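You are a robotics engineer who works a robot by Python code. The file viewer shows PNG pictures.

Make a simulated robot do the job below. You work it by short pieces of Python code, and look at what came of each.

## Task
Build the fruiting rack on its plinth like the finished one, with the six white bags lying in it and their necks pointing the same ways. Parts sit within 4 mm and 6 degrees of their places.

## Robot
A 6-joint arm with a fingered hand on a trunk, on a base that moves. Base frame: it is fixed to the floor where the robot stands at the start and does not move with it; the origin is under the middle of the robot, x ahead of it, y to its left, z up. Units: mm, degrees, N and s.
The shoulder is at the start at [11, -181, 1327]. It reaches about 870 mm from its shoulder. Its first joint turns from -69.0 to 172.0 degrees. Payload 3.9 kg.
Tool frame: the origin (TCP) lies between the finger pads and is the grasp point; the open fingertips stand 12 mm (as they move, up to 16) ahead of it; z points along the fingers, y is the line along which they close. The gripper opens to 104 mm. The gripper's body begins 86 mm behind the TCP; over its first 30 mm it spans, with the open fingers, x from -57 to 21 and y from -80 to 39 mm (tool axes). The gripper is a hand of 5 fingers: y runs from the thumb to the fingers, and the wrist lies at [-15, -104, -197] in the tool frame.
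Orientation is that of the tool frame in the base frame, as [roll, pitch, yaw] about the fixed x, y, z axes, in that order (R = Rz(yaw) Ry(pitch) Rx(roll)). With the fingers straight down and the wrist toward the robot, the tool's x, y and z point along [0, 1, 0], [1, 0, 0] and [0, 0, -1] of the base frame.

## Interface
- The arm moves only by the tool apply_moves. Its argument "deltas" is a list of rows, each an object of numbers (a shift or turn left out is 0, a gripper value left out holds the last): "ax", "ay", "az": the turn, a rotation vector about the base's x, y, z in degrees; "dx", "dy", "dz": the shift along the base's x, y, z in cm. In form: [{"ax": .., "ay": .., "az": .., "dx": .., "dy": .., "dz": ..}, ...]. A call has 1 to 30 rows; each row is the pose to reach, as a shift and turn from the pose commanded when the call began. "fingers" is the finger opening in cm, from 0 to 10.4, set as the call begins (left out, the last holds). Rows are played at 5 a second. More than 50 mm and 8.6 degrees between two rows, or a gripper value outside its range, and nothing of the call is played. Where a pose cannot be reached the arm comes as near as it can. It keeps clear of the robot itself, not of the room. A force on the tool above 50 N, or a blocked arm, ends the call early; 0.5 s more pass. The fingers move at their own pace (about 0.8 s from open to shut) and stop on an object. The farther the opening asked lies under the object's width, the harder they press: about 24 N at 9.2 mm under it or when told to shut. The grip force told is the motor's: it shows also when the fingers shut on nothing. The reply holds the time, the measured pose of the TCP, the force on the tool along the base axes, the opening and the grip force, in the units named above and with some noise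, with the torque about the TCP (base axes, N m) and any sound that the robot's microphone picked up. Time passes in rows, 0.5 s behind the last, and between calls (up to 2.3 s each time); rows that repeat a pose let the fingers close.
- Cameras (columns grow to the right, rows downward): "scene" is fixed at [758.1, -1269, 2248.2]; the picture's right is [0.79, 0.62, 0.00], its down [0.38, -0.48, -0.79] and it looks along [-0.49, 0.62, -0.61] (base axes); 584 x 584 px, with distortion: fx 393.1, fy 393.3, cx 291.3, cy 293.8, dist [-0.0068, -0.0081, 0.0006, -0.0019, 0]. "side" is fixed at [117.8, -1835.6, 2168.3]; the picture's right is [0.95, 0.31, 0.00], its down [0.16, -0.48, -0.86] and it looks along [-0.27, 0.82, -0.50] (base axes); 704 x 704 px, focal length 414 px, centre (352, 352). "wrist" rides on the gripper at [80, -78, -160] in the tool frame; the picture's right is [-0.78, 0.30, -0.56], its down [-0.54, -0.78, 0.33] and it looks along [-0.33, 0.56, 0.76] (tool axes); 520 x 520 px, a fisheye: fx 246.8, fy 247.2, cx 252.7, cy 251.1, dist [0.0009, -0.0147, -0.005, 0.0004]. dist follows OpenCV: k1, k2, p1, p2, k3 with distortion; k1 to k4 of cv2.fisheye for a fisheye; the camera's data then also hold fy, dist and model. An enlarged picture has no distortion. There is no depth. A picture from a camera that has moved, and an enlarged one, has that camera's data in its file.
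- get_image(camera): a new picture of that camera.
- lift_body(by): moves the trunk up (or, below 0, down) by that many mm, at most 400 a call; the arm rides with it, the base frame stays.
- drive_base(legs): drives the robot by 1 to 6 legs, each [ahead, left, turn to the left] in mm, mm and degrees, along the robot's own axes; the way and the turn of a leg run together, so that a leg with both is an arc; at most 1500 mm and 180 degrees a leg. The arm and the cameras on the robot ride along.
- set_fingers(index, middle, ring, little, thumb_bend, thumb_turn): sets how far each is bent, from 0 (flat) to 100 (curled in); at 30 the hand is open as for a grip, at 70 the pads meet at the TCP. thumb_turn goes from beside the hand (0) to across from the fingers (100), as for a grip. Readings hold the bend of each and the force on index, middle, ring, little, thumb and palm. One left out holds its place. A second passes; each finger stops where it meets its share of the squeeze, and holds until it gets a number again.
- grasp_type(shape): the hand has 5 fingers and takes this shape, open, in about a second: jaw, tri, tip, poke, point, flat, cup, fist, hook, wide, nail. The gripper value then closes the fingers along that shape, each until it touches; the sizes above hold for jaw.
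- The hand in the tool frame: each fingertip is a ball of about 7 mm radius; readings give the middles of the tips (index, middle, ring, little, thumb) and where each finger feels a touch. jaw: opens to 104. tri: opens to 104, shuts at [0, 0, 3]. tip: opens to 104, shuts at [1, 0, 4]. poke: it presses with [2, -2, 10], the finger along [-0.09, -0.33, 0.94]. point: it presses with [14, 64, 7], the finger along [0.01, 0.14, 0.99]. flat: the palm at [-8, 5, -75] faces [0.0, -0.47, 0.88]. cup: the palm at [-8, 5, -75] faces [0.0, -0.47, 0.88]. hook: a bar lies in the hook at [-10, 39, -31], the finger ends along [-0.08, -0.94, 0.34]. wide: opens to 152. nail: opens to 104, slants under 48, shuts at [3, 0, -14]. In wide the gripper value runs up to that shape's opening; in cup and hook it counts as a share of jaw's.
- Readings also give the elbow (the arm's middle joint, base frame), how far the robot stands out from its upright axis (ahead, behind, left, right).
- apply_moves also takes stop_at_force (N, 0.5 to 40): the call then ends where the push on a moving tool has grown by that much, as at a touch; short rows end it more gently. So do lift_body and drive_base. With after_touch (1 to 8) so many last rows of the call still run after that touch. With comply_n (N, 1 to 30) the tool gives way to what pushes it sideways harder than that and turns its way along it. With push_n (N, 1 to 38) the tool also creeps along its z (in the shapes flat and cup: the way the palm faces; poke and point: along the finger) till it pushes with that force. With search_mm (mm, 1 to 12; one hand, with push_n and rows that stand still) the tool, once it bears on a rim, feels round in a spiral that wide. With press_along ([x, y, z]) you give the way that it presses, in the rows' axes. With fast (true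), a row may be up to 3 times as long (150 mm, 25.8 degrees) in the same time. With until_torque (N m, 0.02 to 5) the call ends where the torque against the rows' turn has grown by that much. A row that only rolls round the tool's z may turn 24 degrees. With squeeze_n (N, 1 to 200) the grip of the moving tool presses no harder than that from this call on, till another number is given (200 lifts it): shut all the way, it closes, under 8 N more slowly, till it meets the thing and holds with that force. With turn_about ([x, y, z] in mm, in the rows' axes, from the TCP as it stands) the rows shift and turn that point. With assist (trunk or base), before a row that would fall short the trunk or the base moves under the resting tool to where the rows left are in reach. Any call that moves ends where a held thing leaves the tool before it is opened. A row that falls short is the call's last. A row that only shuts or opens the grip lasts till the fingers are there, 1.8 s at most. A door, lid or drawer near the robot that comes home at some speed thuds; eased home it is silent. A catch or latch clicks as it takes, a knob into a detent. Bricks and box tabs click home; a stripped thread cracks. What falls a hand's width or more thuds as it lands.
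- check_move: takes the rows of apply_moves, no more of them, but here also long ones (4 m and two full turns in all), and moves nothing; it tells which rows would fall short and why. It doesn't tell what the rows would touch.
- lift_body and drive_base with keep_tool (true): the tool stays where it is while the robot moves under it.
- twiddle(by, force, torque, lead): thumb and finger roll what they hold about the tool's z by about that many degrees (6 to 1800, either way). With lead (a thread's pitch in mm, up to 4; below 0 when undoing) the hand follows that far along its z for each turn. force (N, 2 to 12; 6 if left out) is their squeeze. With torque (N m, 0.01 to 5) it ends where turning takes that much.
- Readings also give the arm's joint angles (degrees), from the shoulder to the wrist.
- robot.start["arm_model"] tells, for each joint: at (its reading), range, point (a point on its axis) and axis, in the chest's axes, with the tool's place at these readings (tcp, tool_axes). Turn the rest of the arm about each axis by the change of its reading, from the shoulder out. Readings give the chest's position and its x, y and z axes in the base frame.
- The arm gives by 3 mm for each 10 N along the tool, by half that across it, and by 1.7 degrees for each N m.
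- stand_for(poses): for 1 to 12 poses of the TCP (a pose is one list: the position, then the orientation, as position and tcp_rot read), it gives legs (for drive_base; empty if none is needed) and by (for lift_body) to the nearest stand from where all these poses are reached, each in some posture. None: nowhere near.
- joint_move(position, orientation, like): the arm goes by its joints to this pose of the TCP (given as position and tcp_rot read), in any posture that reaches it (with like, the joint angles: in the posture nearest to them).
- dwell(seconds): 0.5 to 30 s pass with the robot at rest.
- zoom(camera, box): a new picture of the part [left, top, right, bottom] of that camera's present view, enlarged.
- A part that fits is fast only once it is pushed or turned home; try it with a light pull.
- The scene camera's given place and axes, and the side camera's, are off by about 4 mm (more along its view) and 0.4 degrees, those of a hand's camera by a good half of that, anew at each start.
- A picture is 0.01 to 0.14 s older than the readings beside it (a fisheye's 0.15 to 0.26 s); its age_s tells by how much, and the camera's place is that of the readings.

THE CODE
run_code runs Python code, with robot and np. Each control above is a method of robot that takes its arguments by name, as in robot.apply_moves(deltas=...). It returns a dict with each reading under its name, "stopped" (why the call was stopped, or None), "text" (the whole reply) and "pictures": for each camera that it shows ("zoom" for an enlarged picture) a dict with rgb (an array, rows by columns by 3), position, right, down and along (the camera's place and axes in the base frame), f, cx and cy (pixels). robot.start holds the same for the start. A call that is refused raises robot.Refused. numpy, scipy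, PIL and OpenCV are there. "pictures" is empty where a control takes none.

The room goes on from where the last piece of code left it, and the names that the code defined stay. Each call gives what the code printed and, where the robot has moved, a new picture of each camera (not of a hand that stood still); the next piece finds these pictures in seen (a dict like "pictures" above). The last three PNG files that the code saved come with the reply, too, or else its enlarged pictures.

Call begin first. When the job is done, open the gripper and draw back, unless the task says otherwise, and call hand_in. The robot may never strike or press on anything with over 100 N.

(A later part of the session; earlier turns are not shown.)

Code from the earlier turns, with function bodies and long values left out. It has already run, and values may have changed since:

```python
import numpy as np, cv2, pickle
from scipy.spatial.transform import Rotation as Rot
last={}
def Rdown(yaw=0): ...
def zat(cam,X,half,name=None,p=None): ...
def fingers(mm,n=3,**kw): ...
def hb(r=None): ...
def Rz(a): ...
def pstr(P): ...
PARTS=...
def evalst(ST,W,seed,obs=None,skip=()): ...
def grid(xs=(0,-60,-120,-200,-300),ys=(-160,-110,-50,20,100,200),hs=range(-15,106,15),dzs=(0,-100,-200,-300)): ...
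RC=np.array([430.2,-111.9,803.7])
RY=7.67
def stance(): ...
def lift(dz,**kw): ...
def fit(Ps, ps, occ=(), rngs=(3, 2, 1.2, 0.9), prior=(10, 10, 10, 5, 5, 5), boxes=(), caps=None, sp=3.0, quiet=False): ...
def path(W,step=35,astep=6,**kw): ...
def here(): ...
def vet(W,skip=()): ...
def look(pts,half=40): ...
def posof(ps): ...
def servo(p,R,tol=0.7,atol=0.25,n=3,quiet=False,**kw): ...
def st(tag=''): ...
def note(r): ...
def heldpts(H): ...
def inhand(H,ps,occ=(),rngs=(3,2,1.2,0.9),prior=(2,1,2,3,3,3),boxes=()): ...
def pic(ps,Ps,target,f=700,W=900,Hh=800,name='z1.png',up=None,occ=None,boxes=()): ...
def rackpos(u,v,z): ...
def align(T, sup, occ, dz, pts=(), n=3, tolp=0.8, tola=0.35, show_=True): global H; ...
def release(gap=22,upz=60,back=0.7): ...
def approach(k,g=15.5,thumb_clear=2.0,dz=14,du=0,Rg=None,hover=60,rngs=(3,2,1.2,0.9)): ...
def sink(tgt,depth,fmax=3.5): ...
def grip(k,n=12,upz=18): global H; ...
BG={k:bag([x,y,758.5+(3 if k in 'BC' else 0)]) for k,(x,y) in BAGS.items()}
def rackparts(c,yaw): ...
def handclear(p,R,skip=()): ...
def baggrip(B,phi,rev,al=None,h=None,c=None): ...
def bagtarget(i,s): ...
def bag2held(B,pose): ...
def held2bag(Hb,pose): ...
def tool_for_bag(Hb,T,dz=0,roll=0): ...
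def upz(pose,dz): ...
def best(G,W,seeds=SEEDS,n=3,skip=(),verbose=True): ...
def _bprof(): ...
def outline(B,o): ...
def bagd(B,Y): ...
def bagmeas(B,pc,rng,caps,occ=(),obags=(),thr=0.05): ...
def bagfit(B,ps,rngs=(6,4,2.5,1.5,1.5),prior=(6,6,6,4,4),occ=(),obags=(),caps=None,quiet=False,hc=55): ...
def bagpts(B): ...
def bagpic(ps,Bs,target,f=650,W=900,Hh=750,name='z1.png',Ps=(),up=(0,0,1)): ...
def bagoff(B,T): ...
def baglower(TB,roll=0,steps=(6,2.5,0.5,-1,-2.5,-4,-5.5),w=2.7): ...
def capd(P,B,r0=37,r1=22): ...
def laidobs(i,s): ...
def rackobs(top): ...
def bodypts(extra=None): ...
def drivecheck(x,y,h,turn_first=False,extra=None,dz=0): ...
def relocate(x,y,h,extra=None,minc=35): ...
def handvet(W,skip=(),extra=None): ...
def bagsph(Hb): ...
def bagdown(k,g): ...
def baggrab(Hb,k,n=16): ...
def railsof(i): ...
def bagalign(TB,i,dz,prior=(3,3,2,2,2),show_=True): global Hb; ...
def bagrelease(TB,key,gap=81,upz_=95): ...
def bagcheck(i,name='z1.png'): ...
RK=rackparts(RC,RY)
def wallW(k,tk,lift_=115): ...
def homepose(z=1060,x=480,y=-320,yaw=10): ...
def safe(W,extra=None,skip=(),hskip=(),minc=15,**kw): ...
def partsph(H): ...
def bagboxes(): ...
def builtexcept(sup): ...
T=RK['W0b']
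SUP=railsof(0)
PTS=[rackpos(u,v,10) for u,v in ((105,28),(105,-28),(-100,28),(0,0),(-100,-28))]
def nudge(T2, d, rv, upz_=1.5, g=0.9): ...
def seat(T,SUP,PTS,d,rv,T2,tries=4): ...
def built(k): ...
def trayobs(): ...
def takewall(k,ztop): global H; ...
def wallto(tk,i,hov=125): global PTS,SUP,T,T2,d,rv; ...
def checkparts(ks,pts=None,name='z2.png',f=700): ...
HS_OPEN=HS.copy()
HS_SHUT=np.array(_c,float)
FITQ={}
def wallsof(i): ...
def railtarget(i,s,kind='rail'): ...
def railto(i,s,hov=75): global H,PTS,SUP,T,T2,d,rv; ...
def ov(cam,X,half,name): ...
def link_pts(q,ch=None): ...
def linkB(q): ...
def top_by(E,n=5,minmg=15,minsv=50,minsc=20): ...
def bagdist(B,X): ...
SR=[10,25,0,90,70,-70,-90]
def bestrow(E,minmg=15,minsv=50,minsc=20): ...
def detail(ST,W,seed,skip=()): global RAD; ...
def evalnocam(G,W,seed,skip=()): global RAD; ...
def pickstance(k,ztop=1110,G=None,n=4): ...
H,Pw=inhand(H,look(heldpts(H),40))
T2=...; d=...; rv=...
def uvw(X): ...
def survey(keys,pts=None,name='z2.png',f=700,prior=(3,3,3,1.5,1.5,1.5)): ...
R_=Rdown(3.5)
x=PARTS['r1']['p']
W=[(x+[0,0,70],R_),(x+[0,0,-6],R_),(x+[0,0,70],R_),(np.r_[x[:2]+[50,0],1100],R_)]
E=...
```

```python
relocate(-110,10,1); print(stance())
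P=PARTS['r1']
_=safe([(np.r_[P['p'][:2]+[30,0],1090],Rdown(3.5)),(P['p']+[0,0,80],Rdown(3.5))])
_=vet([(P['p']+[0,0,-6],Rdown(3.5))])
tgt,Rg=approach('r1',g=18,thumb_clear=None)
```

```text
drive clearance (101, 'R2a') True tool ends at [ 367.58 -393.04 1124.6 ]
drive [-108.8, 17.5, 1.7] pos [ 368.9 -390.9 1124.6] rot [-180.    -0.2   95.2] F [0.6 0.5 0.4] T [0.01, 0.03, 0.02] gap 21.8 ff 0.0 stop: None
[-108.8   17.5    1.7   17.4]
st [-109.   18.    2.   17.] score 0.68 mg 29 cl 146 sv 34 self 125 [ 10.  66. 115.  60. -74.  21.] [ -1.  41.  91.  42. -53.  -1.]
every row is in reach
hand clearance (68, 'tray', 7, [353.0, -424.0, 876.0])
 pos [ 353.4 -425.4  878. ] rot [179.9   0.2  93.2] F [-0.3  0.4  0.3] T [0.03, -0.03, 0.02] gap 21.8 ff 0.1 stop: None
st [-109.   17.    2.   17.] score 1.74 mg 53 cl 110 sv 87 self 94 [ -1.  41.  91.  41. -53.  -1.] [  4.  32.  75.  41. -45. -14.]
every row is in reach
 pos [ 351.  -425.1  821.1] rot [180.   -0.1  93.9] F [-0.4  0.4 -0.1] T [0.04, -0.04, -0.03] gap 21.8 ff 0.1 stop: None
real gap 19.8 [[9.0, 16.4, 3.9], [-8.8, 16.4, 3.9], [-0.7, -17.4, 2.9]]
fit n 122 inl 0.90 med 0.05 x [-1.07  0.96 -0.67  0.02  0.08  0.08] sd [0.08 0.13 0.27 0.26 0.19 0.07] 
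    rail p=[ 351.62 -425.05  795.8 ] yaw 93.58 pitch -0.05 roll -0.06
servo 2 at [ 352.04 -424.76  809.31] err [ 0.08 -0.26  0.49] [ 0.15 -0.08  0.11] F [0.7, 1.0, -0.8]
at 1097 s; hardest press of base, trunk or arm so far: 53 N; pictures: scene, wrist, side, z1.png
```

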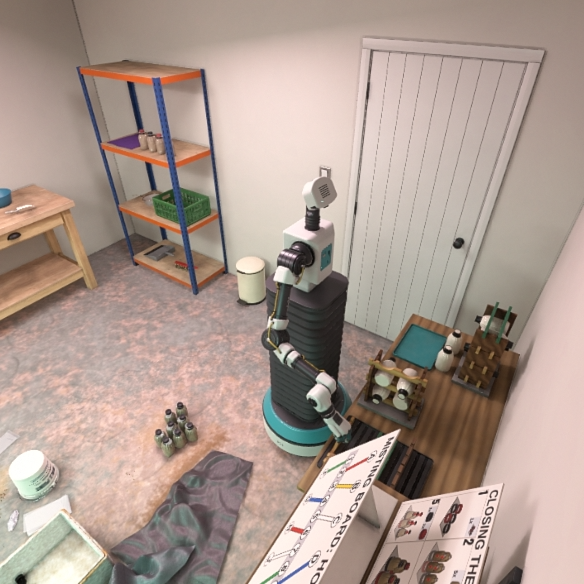

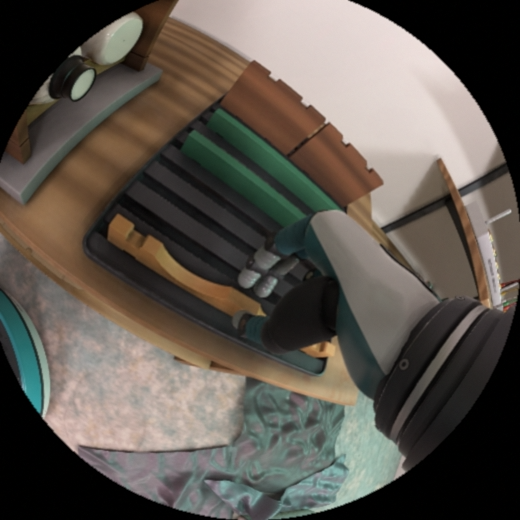

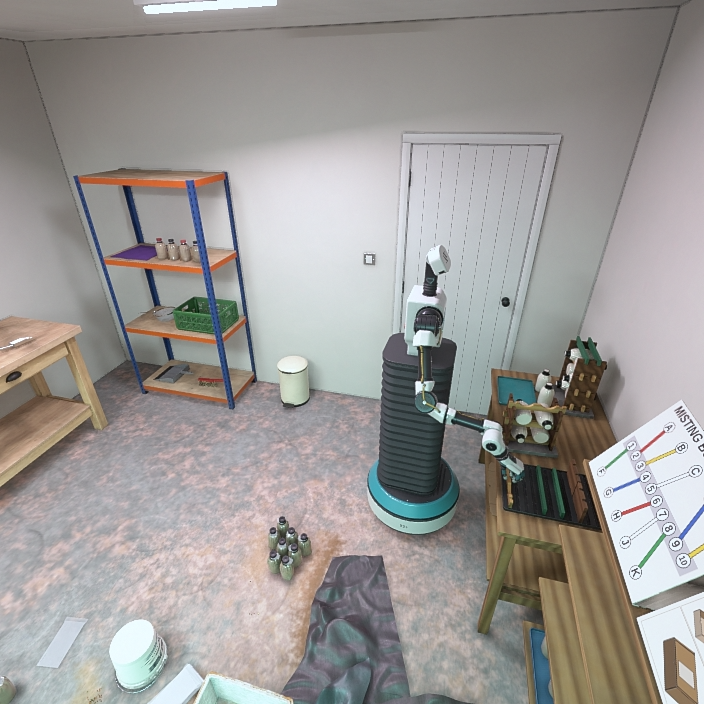

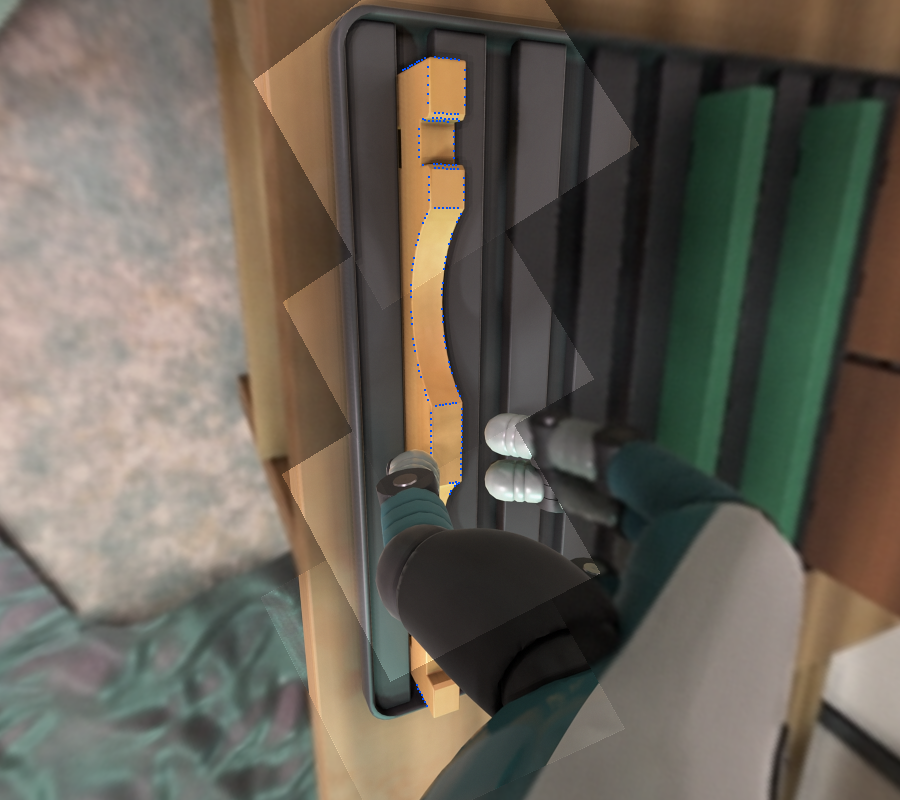

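```python
assert sink(tgt,6.5)
assert grip('r1',13)
_=path([upz(here(),30)],step=8,stop_at_force=4)
_=safe([upz(here(),40),(np.array([410,-400,1120.]),here()[1])],extra=partsph(H),step=25,minc=5)
H,Pw=inhand(H,look(heldpts(H),40))
relocate(-125,10,31,extra=partsph(H)); print(stance())
H,Pw=inhand(H,look(heldpts(H),40))
railto(2,1)
```

```text
sink [-0.19  0.92  5.48] F [0.18 0.26 0.17] [0.1, 0.0, 0.0, 0.1, 0.1, 0.0] 
sink [-0.29 -1.33 -1.33] F [ 0.   -0.11 -0.12] [0.1, 0.0, 0.0, 0.0, 0.0, 0.0] 
sink [-0.09  0.55 -7.09] F [-0.06  0.06 -0.29] [0.1, 0.0, 0.0, 0.1, 0.1, 0.0] 
shut p [ 352.2  -424.42  788.41] F [0.36 0.1  0.02] T [0.0, -0.02, 0.02] ff [6.5, 5.4, 0.0, 0.1, 11.5, 0.1] gap 8.8 tips [[8.6, 11.8, 3.8], [-8.9, 11.3, 3.7], [-0.2, -10.8, 1.9]] 
touch ['touch: [[8.9, 5.8, 4.0], [-8.3, 5.8, 4.2], -, -, [-0.3, -5.4, 3.0]]']
 p [ 351.71 -424.72  792.02] F [-0.44  0.15 -0.3 ] T [-0.01, -0.01, -0.01] ff [6.4, 5.3, 0.1, 0.1, 11.7, 0.0] gap 8.8 tips [[8.6, 11.8, 3.8], [-8.9, 11.3, 3.7], [-0.2, -10.8, 1.9]] 
 p [ 352.72 -426.35  807.81] F [-0.21 -0.1  -0.19] T [0.02, -0.01, -0.02] ff [6.8, 4.9, 0.0, 0.1, 11.9, 0.1] gap 8.9 tips [[8.8, 10.2, 4.0], [-8.9, 11.3, 3.7], [-0.4, -11.4, 2.5]] 
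 pos [ 351.9 -425.7  837.3] rot [180.    0.2  93.5] F [ 0.5 -0.6  0.3] T [-0.01, 0.0, 0.01] gap 8.9 ff 12.7 stop: None
st [-109.   17.    2.   17.] score 1.39 mg 28 cl 142 sv 69 self 110 [  1.  36.  84.  41. -50.  -7.] [ 24.  48. 105.  48. -87.  10.]
every row is in reach
hand clearance (9, 'tray', 'held', [352.0, -426.0, 837.0])
 pos [ 412.9 -400.3 1121.7] rot [-179.9    0.2   93.5] F [-0.5  0.9  0.2] T [-0.02, 0.02, 0.0] gap 8.9 ff 12.7 stop: None
fit n 227 inl 0.76 med 0.16 x [ 0.5   1.05  0.67  0.27 -0.52  0.38] sd [0.08 0.26 0.51 0.24 0.28 0.13] 
    rail p=[ 412.93 -400.7  1128.4 ] yaw 94.00 pitch -0.60 roll 0.28
    held p=[-0.08  0.15 -7.76] rot(u,v,w)=[ 0.18 -0.74  0.57]
drive clearance (77, 'R2a') True tool ends at [ 534.82  -99.96 1120.8 ]
drive [-127.6, 7.3, 30.8] pos [ 531.6  -98.  1120.8] rot [-179.9    0.2  122.8] F [ 1.1  0.7 -0.8] T [0.03, 0.0, 0.0] gap 8.1 ff 13.4 stop: None
[-127.6    7.3   30.8   17.8]
fit n 225 inl 0.74 med 0.10 x [ 0.06  0.58  0.34 -0.49  0.32  0.63] sd [0.09 0.21 0.4  0.22 0.27 0.13] 
    rail p=[ 531.91  -97.21 1129.42] yaw 123.98 pitch -0.27 roll -0.27
    held p=[-0.03 -0.42 -8.1 ] rot(u,v,w)=[-0.32 -0.42  1.19]
st [-128.    7.   31.   18.] score 1.18 mg 25 cl 120 sv 59 self 147 [ 27.  45. 104.  46. -89.   8.] [ 18.  57. 106.  90. -90. -45.]
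every row is in reach
hand clearance (49, 'R2a', 'held', [449.0, -87.0, 1090.0])
 pos [ 424.9  -83.  1081.6] rot [-179.9    0.5 -173. ] F [-0.8  0.3 -0.4] T [-0.01, 0.02, -0.01] gap 8.0 ff 12.8 stop: None
0 held p=[ 0.22 -0.56 -8.17] rot(u,v,w)=[-0.59  0.11  0.37] | support moved [-0.52  0.29  0.23] | off (along,across,up) [-0.6   0.15 74.81] rot [-0.53  0.56 -0.78]
1 held p=[ 0.2 -0.5 -8.1] rot(u,v,w)=[-0.55  0.05  0.39] | support moved [0.16 0.09 0.6 ] | off (along,across,up) [ 0.38 -0.84 33.88] rot [ 0.12 -0.32  0.06]
0 held p=[ 0.21 -0.57 -8.22] rot(u,v,w)=[-0.54  0.06  0.37] | support moved [0.26 0.12 0.69] | off (along,across,up) [ 0.51 -0.8  33.91] rot [ 0.13 -0.3   0.08]
1 held p=[ 0.21 -0.57 -8.25] rot(u,v,w)=[-0.62  0.11  0.37] | support moved [-0.16 -0.16  0.35] | off (along,across,up) [-0.21 -0.18 19.72] rot [0.2  0.31 0.09]
at 1126 s; hardest press of base, trunk or arm so far: 53 N; pictures: scene, wrist, side, z1.png
```

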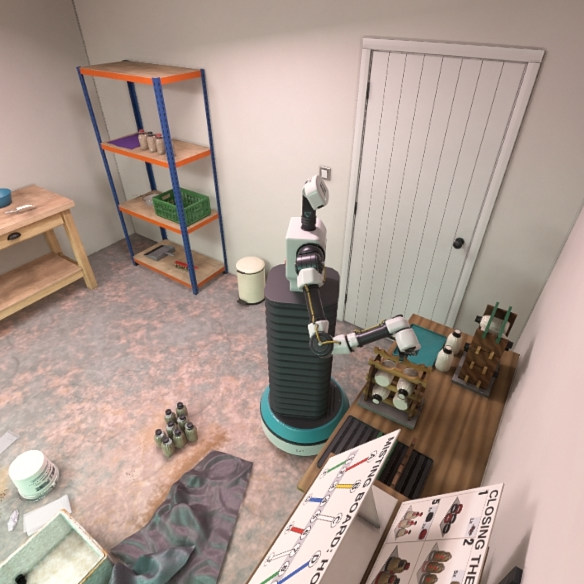

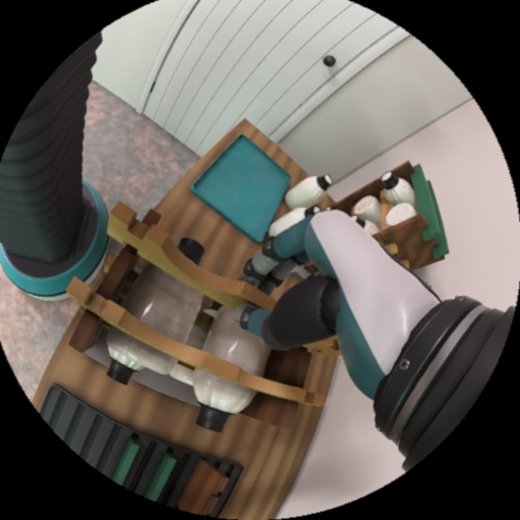

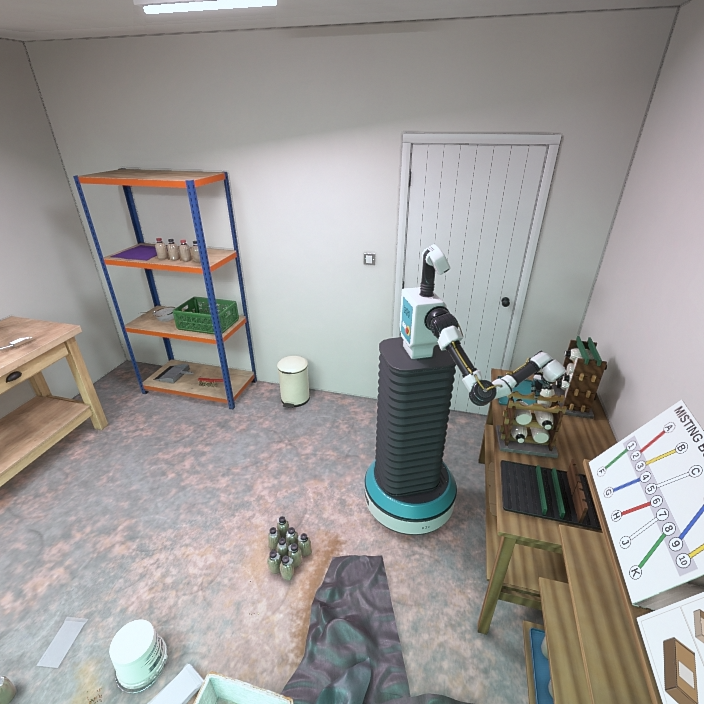

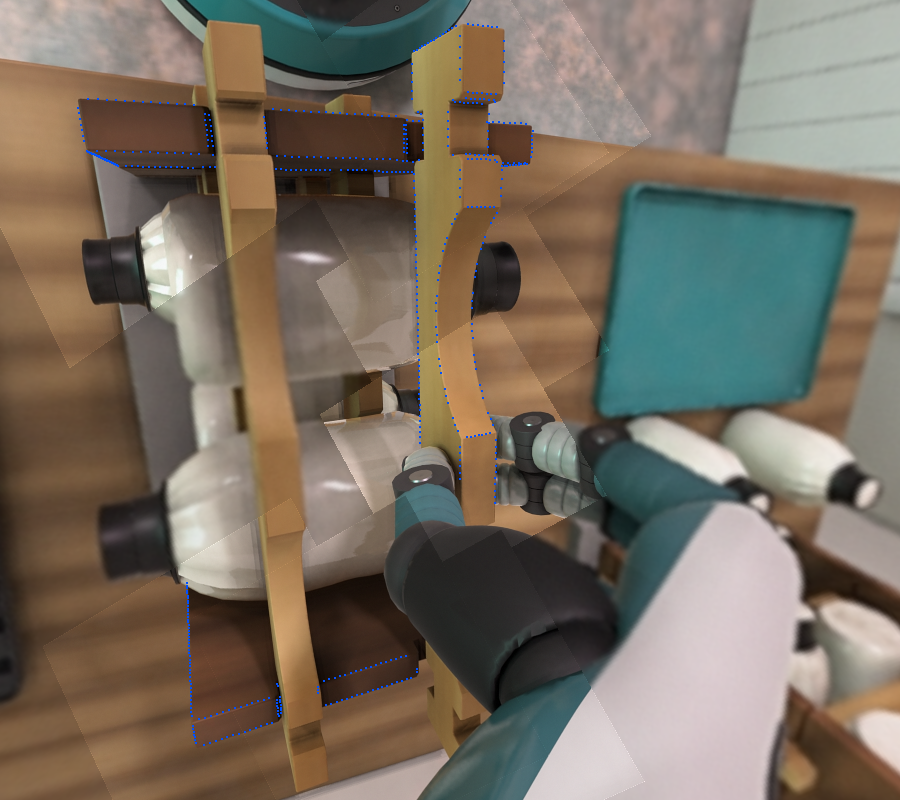

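```python
ok,d,rv,T2=seat(T,SUP,PTS,d,rv,T2)
if ok:
    release(22,90); built('R2b')
    Qs=checkparts(['R2a','R2b','W1a','W1b'])
```

```text
off [-0.31 -0.64 15.57] F [-0.06 -0.18 -0.46] T [-0.02, 0.02, 0.04] [7.1, 5.2, 12.2] 
off [ 0.24  1.31 12.49] F [ 0.05  0.4  -0.35] T [0.02, -0.01, 0.03] [7.0, 5.2, 12.3] 
off [-0.37  0.25  8.97] F [-0.19  0.1  -0.35] T [0.0, 0.03, 0.0] [6.9, 5.1, 12.0] 
off [-1.18 -0.02  3.91] F [ 0.03 -0.11 -0.33] T [0.03, 0.02, -0.04] [7.1, 5.1, 11.9] 
off [-0.38  0.77  3.26] F [ 0.11  0.26 -0.19] T [-0.02, -0.01, -0.01] [7.0, 5.0, 11.7] 
off [-0.96  0.24  1.55] F [-0.35  0.08 -0.1 ] T [0.0, -0.02, -0.02] [6.9, 4.9, 11.8] 
off [-0.93  0.18  1.75] F [-0.47 -0.03  0.1 ] T [0.02, -0.01, -0.04] [7.0, 4.9, 11.8] 
off [-0.47  0.55  0.22] F [-0.28  0.43  2.63] T [0.02, 0.01, 0.06] [6.4, 6.2, 12.3] 
0 held p=[-0.02 -0.9  -8.64] rot(u,v,w)=[-1.64 -0.14  0.13] | support moved [-0.11 -0.19  1.51] | off (along,across,up) [-0.69  0.34 -0.55] rot [-0.82  0.08 -0.11]
SEATED
open p [ 426.31  -84.84 1003.86] F [0.02 0.1  0.95] T [-0.01, 0.03, 0.0] ff [0.1, 0.0, 0.0, 0.0, 0.1, 0.0] gap 23.2 tips [[8.8, 18.9, 3.8], [-7.9, 18.1, 2.3], [0.0, -19.1, 3.1]] 
R2a off [0.86 0.47 0.97] [-0.31  0.03  0.22]
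R2b off [0.41 1.12 0.33] [-0.64 -0.46  0.37]
W1a off [-0.96  0.94 -0.38] [-0.11 -0.22 -0.38]
W1b off [0.12 1.19 1.09] [-1.12  0.23 -0.1 ]
at 1146 s; hardest press of base, trunk or arm so far: 53 N; pictures: scene, wrist, side, z1.png, z2.png
```

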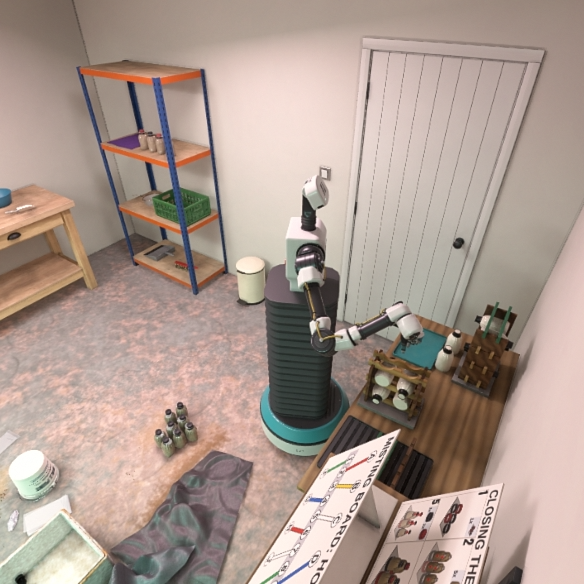

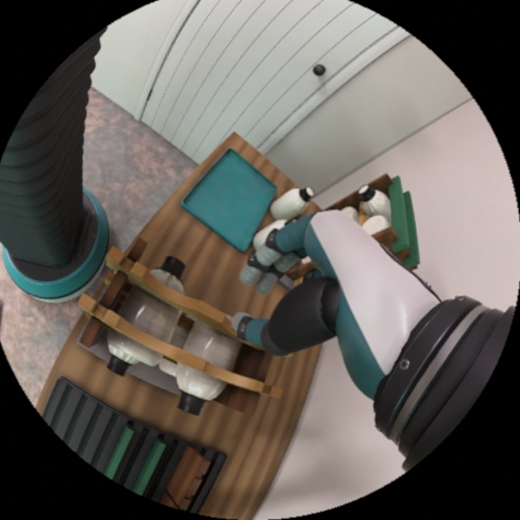

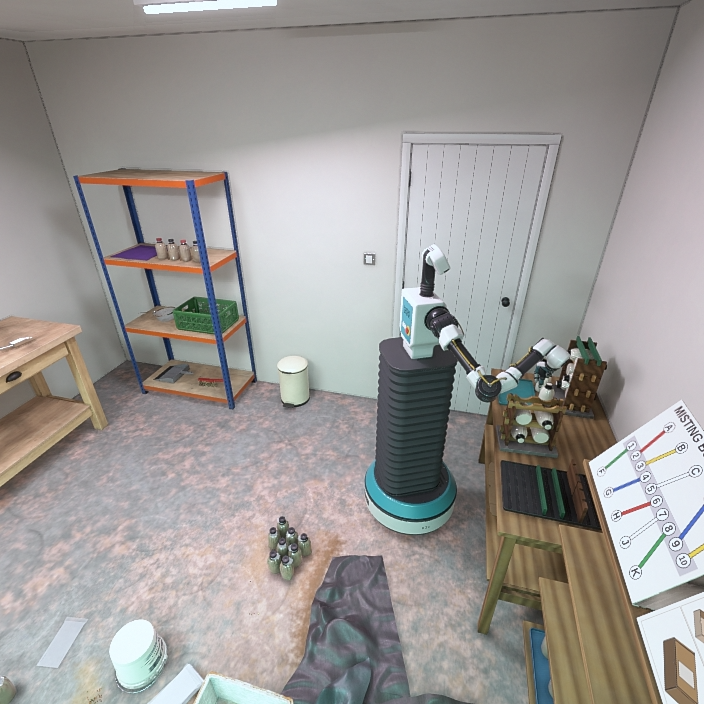

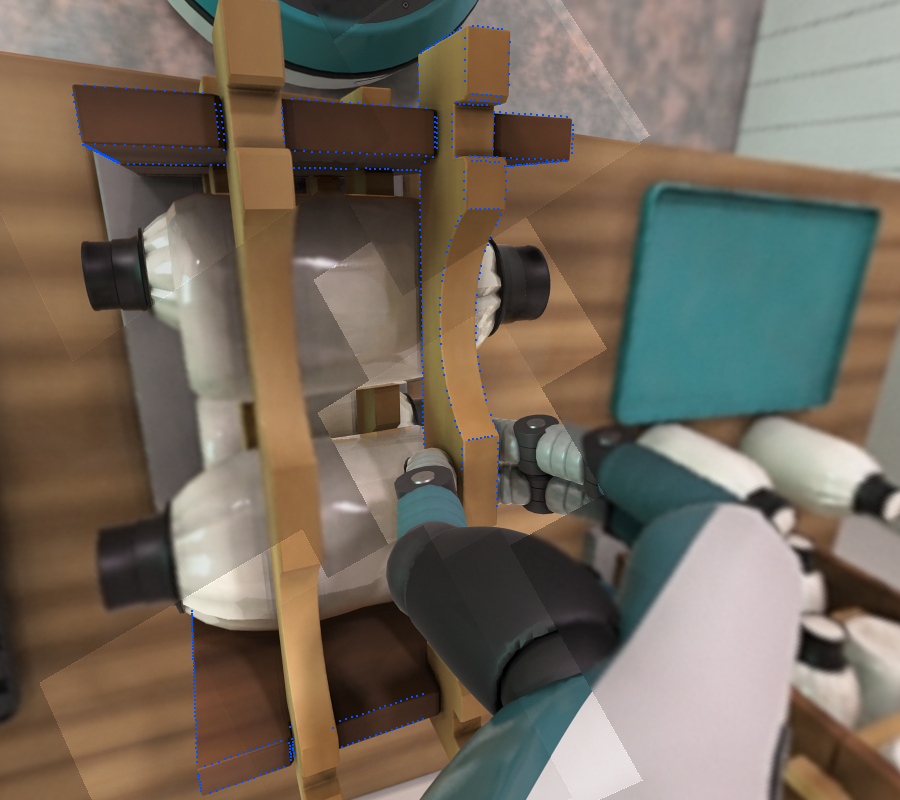

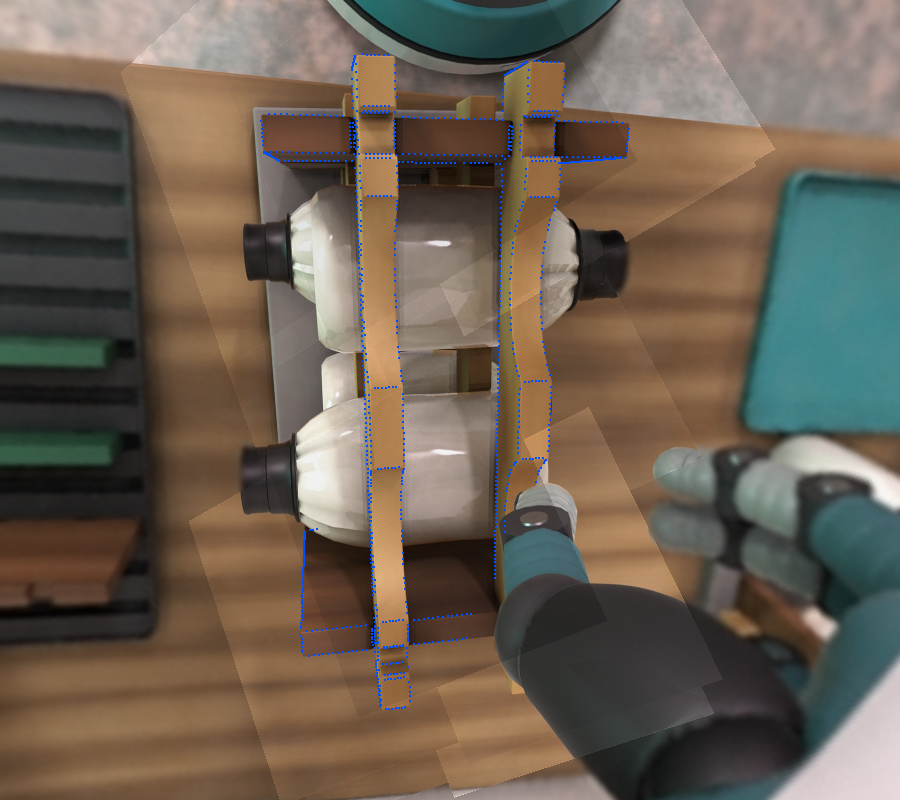

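```python
HS=HS_OPEN
BG['D']['p']=np.array([530.2,381.8,758.5]); BG['E']['p']=np.array([535.2,242.8,758.5])
G2=grid(xs=(-120,-180,-240,-300,-360),ys=range(200,561,60),hs=range(-10,61,10),dzs=(-60,-120,-180,-240,-300))
for phi in (-25,-15,-5):
    g_=baggrip(BG['D'],phi,1,al=29,h=49,c=4.5)
    print(phi,[handclear(g_[0]+[0,0,dz],g_[1],skip=('bagD',))[:4] for dz in (0,80)])
    E=evalnocam(G2,[upz(g_,190),g_],SR,skip=('bagD',)); top_by(E,3,minmg=22,minsv=62,minsc=35)
g=baggrip(BG['D'],-15,1,al=29,h=49,c=4.5)
TB=bagtarget(2,-1); Hb=bag2held(BG['D'],g); pl=tool_for_bag(Hb,TB); print(TB,pl[0],pl[1].as_euler('xyz',degrees=True),handclear(*pl)[:5])
G4=grid(xs=(-180,-240,-300,-360,-420),ys=range(-100,400,60),hs=range(0,51,5),dzs=(20,-40))
E=evalst(G4,[upz(pl,150),pl],[20,45,0,90,60,-70,20]); top_by(E,5,minmg=22,minsv=55,minsc=35)
```

```text
-25 [[(17, 'teal', 6), (29, 'table', 6), (32, 'model', 15), (45, 'bagE', 0)], [(32, 'model', 15), (49, 'bagE', 0), (97, 'teal', 6), (109, 'table', 6)]]
   [-360.  500.   30. -180.] mg 48 cl 77 sv 63 self 121 [ 46.  25.  51.  21. -26. -74.]
   [-300.  560.   10. -180.] mg 31 cl 77 sv 77 self 93 [ 50.   8.  55.  23. -32. -91.]
   [-360.  440.   30. -180.] mg 41 cl 77 sv 64 self 115 [ 50.  18.  47.   9. -24. -67.]
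-15 [[(17, 'teal', 6), (29, 'table', 6), (38, 'bagE', 0), (42, 'model', 15)], [(42, 'bagE', 0), (42, 'model', 15), (97, 'teal', 6), (109, 'table', 6)]]
   [-300.  560.   10. -180.] mg 35 cl 77 sv 67 self 105 [  51.   12.   54.   44.  -39. -109.]
   [-240.  560.   10. -120.] mg 35 cl 77 sv 69 self 51 [  36.   12.   62.   46.  -35. -110.]
   [-240.  560.   20. -120.] mg 47 cl 77 sv 68 self 66 [ 25.  24.  72.  46. -31. -97.]
-5 [[(17, 'teal', 6), (29, 'table', 6), (34, 'bagE', 0), (51, 'model', 11)], [(38, 'bagE', 0), (52, 'model', 15), (97, 'teal', 6), (109, 'table', 6)]]
   [-240.  560.   20. -120.] mg 52 cl 77 sv 64 self 96 [  27.   29.   69.   68.  -38. -117.]
   [-240.  500.   10. -120.] mg 32 cl 77 sv 68 self 55 [  40.    9.   59.   53.  -41. -122.]
   [-360.  380.   20. -240.] mg 33 cl 77 sv 63 self 142 [  65.   10.   48.   38.  -41. -106.]
{'p': array([ 375.96,  -68.75, 1032.7 ]), 'a': array([ 0.13, -0.99,  0.  ])} [ 382.5  -117.32 1037.2 ] [-180.    -29.     97.67] [(-1, 'R2a', 15), (20, 'R2b', 7), (32, 'W1a', 0), (47, 'laid1+1', 15), (58, 'laid1-1', 15)]
   [-180.  140.   10.   20.] mg 34 cl 111 sv 65 self 141 [ 13.  46. 101.  66. -68.  20.]
   [-240.  140.   15.   20.] mg 33 cl 111 sv 71 self 146 [ 20.  46.  89.  66. -67.  16.]
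   [-240.   80.   20.   20.] mg 39 cl 111 sv 57 self 149 [ 12.  50.  98.  63. -62.  27.]
   [-240.  200.   15.   20.] mg 35 cl 111 sv 59 self 160 [ 20.  53.  81.  76. -66.   7.]
   [-300. -100.   35.   20.] mg 32 cl 111 sv 74 self 131 [ 16.  41.  97.  43. -65.  42.]
at 1146 s; hardest press of base, trunk or arm so far: 53 N; pictures: none, as the robot has not moved
```

```python
HS=HS_SHUT
_=safe([(np.array([455,-90,1135.]),Rdown(45))])
note(robot.grasp_type(shape='jaw')); fingers(104,5); HS=HS_OPEN
relocate(-265,535,15); print(stance(),here()[0])
Bd=bagfit(BG['D'],look(bagpts(BG['D'])),prior=(6,6,1,.2,.2))
g=baggrip(BG['D'],-15,1,al=29,h=49,c=4.5)
_=safe([(g[0]+[-90,-20,400],g[1])])
lift(-150); print(stance(),here()[0])
Bd=bagfit(BG['D'],look(bagpts(BG['D'])),prior=(6,6,1,.2,.2))
W=[upz(g,190),upz(g,80),g]
_=vet(W,skip=('bagD',)); handvet(W,skip=('bagD',))
print(detail(stance(),[here()]+W,last['joint angles'],skip=('bagD',)))
```

```text
st [-128.    7.   31.   18.] score 0.55 mg 22 cl 181 sv 27 self 165 [ 20.  57. 106.  91. -93. -44.] [  9.  69. 121.  66. -72.  16.]
every row is in reach
hand clearance (70, 'R2b', 7, [425.0, -85.0, 1095.0])
 pos [ 455.5  -88.3 1135.5] rot [179.8  -0.1 134.7] F [-0.2 -1.1  0.1] T [-0.02, 0.01, 0.0] gap 23.2 ff 0.1 stop: None
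drive clearance (111, 'R2b') True tool ends at [ 270.38  285.21 1135.4 ]
drive [-274.4, 534.3, 15.8] pos [ 263.   289.7 1135.1] rot [179.7  -0.1 119.3] F [ 0.2 -0.1  0. ] T [0.0, -0.04, -0.01] gap 98.1 ff 0.0 stop: None
[-274.4  534.3   15.8   16.9] [ 263.   289.7 1135.1]
bagfit n 172 inl 0.84 med 0.30 x [ 1.68 -1.75  0.47 -0.12  0.05] sd [0.63 0.15 0.75 0.18 0.13] p [528.4  383.59 758.97] a [0.002, -0.001, 1.0]
st [-274.  534.   16.   18.] score 0.50 mg 23 cl 318 sv 25 self 96 [  8.  71. 121.  66. -71.  17.] [ 34.  26. 104.  33. -69. -72.]
every row is in reach
hand clearance (172, 'model', 7, [436.0, 363.0, 1208.0])
 pos [ 436.6  361.9 1207.7] rot [179.8  60.8 164.9] F [-0.1  0.2 -0.1] T [0.0, 0.01, -0.01] gap 98.1 ff 0.0 stop: None
lift [-276.2, 528.9, 1175.6] pos [ 434.5  362.2 1042.7] rot [179.6  61.  164.7] F [0.1 0.1 0.2] T [0.0, 0.02, 0.01] gap 98.1 ff 0.0 stop: None
[-274.4  534.3   15.8 -151. ] [ 434.5  362.2 1042.7]
bagfit n 181 inl 0.87 med 0.30 x [-0.59 -1.48  0.77 -0.05  0.04] sd [0.58 0.15 0.43 0.19 0.13] p [530.74 383.32 759.27] a [0.001, -0.001, 1.0]
st [-274.  534.   16. -151.] score 0.41 mg 35 cl 14 sv 75 self 74 [ 36.  29. 109.  34. -70. -69.] [  39.   16.   65.   41.  -36. -101.]
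every row is in reach
hand clearance (17, 'teal', 6, [526.0, 383.0, 808.0])
[('upper', 229, 'table'), ('elbow', 219, 'table'), ('f0', 150, 'table'), ('f1', 123, 'teal'), ('f2', 117, 'teal'), ('br', 86, 'teal'), ('wr', 77, 'teal'), ('cam', 14, 'teal')]
at 1162 s; hardest press of base, trunk or arm so far: 53 N; pictures: scene, wrist, side, 2944_zoom.png, 2945_zoom.png, 2946_zoom.png
```

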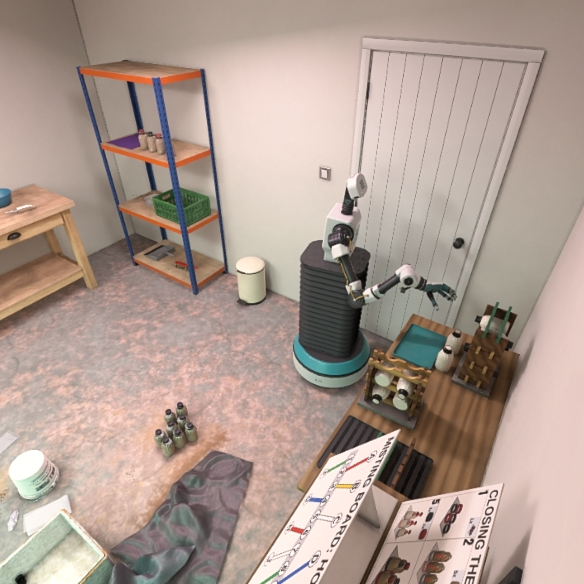

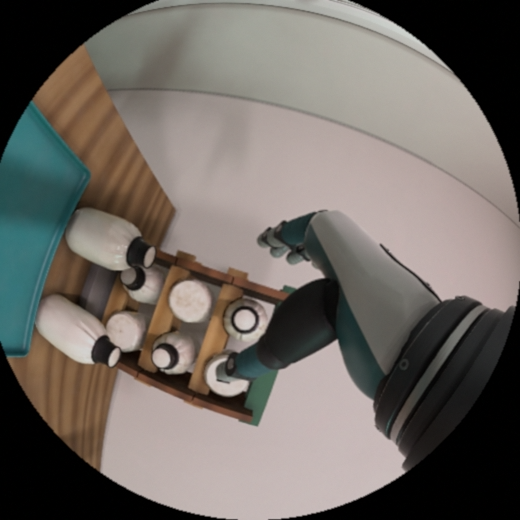

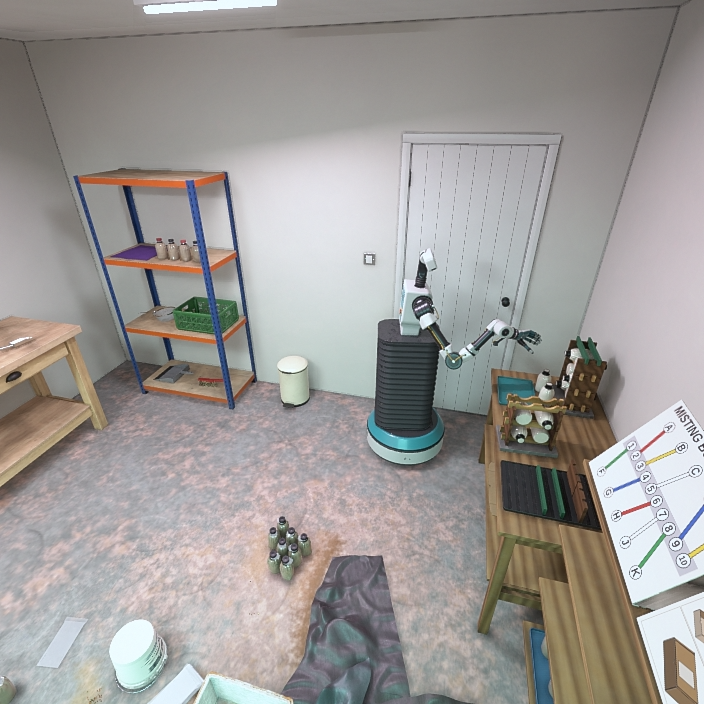

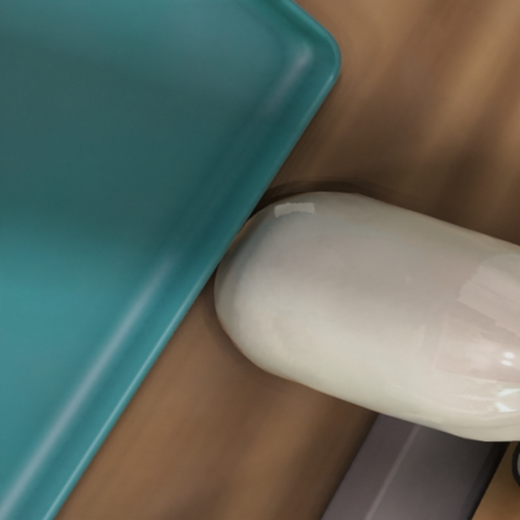

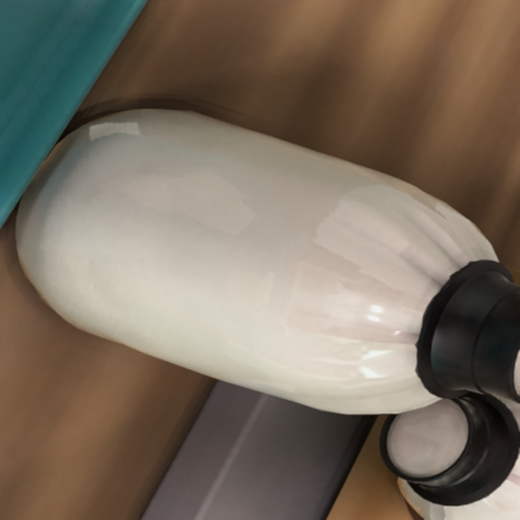

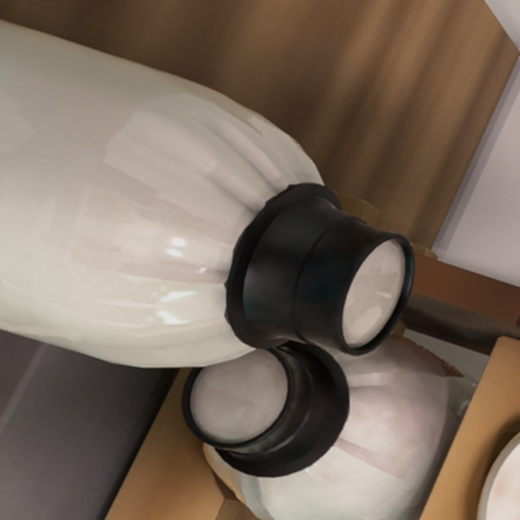

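```python
fingers(104,4); hb()
BG['D']=dict(p=np.array([530.0,383.2,758.7]),a=np.array([0,0,1.]))
g=baggrip(BG['D'],-15,1,al=29,h=49,c=4.5)
_=safe([upz(g,190)])
r=path([upz(g,100)],step=12,stop_at_force=4); assert not r['stopped']
Bf=bagfit(BG['D'],look(bagpts(BG['D']),50),prior=(4,4,1,.2,.2))
r=path([upz(g,35)],step=6,stop_at_force=4); assert not r['stopped']
pa=zat('side',np.array([450,380,840.]),35,'z1.png'); pb=zat('scene',np.array([450,380,840.]),45,'z2.png')
```

```text
gap 98.1 ff 0.1 [0.0, 0.0, 0.0, 0.0, 0.0, 0.0] tips [[5.5, 59.5, 3.1], [-11.5, 58.7, 4.4], [-29.1, 59.7, -0.1], [-42.7, 57.0, -19.4], [0.4, -59.9, 1.0]] bend [30.0, 30.0, 30.0, 30.0, 34.0, 97.0]
st [-274.  534.   16. -151.] score 2.04 mg 35 cl 155 sv 102 self 105 [ 36.  29. 109.  34. -70. -69.] [ 47.  19.  83.  31. -60. -83.]
every row is in reach
hand clearance (42, 'model', 15, [526.0, 384.0, 998.0])
 pos [524.6 385.9 997.1] rot [180.   60.8 165. ] F [0.9 0.  0. ] T [0.02, -0.01, -0.02] gap 98.1 ff 0.0 stop: None
 pos [526.5 382.1 909.5] rot [179.6  60.9 164.7] F [-0.7  0.5 -0.5] T [0.0, 0.01, 0.0] gap 98.1 ff 0.0 stop: None
bagfit n 178 inl 0.87 med 0.29 x [-0.02 -0.06  1.15 -0.02  0.06] sd [0.41 0.13 0.19 0.2  0.13] p [530.   383.32 759.85] a [0.0, -0.001, 1.0]
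 pos [526.5 385.  841.6] rot [-179.8   61.2  165.2] F [ 0.7  0.4 -0.1] T [0.03, 0.0, 0.01] gap 98.1 ff 0.0 stop: None
at 1172 s; hardest press of base, trunk or arm so far: 53 N; pictures: scene, wrist, side, z1.png, z2.png
```

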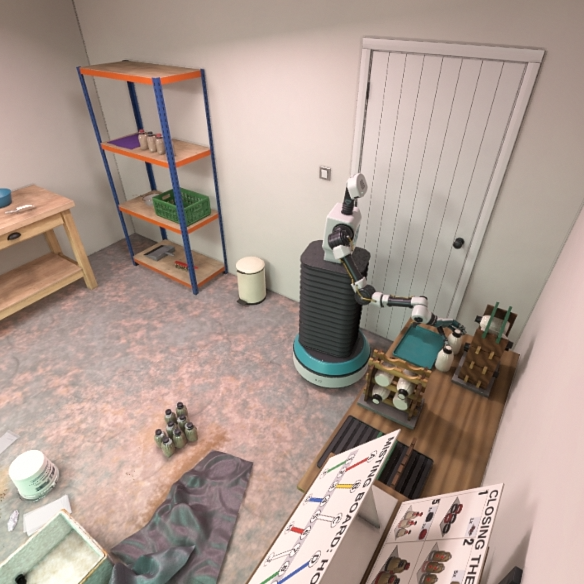

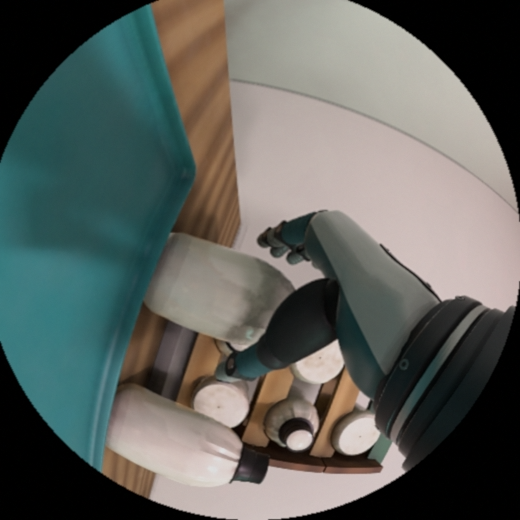

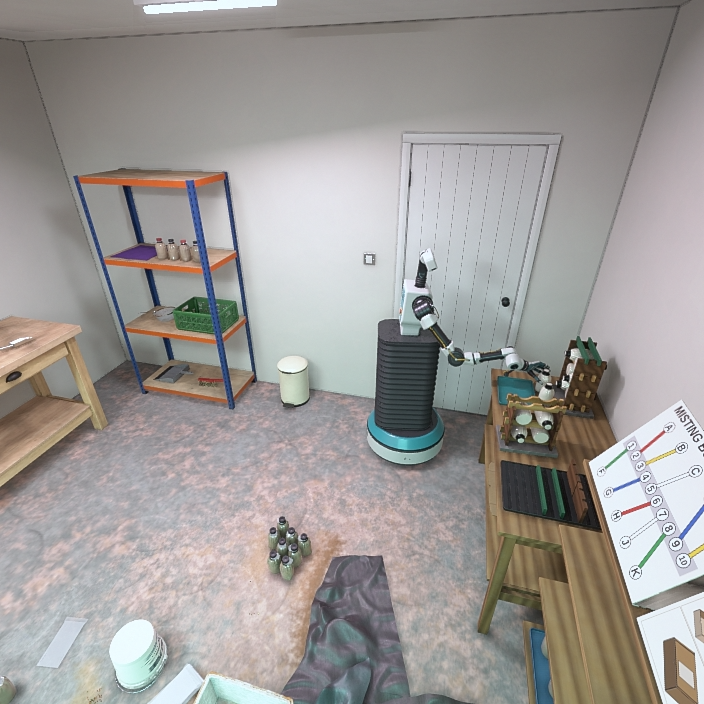

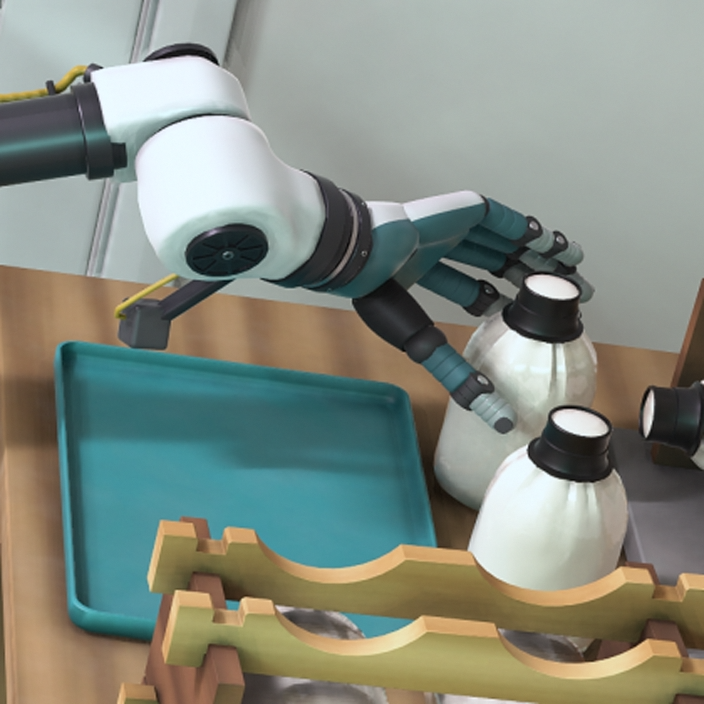

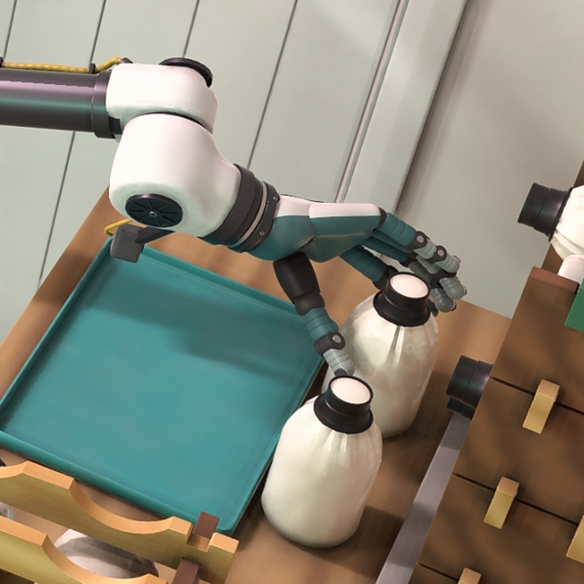

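```python
r=path([upz(g,5)],step=5,stop_at_force=3); assert not r['stopped']
servo(g[0],g[1],n=2,stop_at_force=3)
st()
ps=look(bagpts(BG['D']),55)
Bc=bagfit(BG['D'],ps,prior=(2,2,1,.2,.2))
Hb=bag2held(Bc,posof(ps)); print(Hb)
Hb=baggrab(Hb,'D'); print(Hb)
```

```text
pos [526.4 385.  814.2] rot [-179.8   61.1  165.2] F [-1.1  0.2  0.2] T [-0.02, -0.03, -0.04] gap 98.1 ff 0.0 stop: None
servo 2 at [526.   384.76 807.22] err [-0.35 -0.4   0.48] [ 0.07  0.03 -0.03] F [0.1, -0.3, -0.3]
 p [526.   384.76 807.22] F [-0.13  0.36  0.43] T [0.01, 0.02, 0.0] ff [0.0, 0.0, 0.0, 0.1, 0.1, 0.1] gap 98.1 tips [[5.5, 59.5, 3.1], [-11.5, 58.7, 4.4], [0.4, -59.9, 1.0]] 
bagfit n 52 inl 0.79 med 0.31 x [-0.51  0.17  0.18 -0.01  0.06] sd [1.05 0.26 0.45 0.2  0.2 ] p [530.5  383.08 758.88] a [0.0, -0.001, 1.0]
{'p': array([39.82, -0.48, 27.75]), 'a': array([-0.88, -0.  , -0.48])}
gap 81.7 ff 0.0 [0.0, 0.0, 0.0, 0.0, 0.0, 0.0] tips [[6.0, 48.0, 4.0], [-10.3, 48.4, 3.3], [-27.0, 49.2, -0.5], [-43.1, 48.9, -15.5], [-0.2, -49.3, 2.9]] bend [39.0, 39.0, 38.0, 39.0, 39.0, 99.0]
gap 66.4 ff 4.7 [1.9, 1.6, 0.9, 0.5, 5.3, 0.1] tips [[5.7, 40.9, 4.3], [-11.2, 41.1, 4.3], [-28.0, 40.3, -0.3], [-43.6, 40.3, -11.8], [-0.1, -41.7, 3.2]] bend [44.0, 44.0, 45.0, 47.0, 45.0, 99.0]
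grip p [525.89 385.39 807.1 ] F [ 0.03 -0.63  0.02] T [-0.13, 0.02, 0.04] ff [7.4, 5.1, 2.4, 1.4, 16.5, 0.1] gap 63.8 tips [[5.7, 40.6, 3.9], [-11.1, 39.8, 4.3], [-0.1, -41.0, 3.2]] 
['touch: [[5.9, 34.7, 3.9], [-10.6, 35.1, 4.1], [-27.1, 35.3, -1.4], [-41.3, 34.8, -11.0], [0.3, -36.0, 2.5]]']
 p [523.77 385.81 820.47] F [-0.05 -0.15 -3.07] T [0.02, 0.0, -0.01] ff [7.2, 5.3, 2.9, 1.5, 16.9, 0.1] gap 63.9 tips [[5.7, 40.6, 3.9], [-11.1, 39.8, 4.3], [-0.1, -41.0, 3.2]] 
bagfit n 68 inl 0.93 med 0.12 x [-0.11 -1.81 -0.18  0.63  0.88] sd [1.35 0.45 0.56 1.23 0.7 ] p [528.65 384.82 772.04] a [-0.011, -0.016, 1.0]
{'p': array([39.96,  0.26, 27.84]), 'a': array([-0.87, -0.02, -0.49])}
{'p': array([39.96,  0.26, 27.84]), 'a': array([-0.87, -0.02, -0.49])}
at 1185 s; hardest press of base, trunk or arm so far: 53 N; pictures: scene, wrist, side, z1.png, z2.png
```

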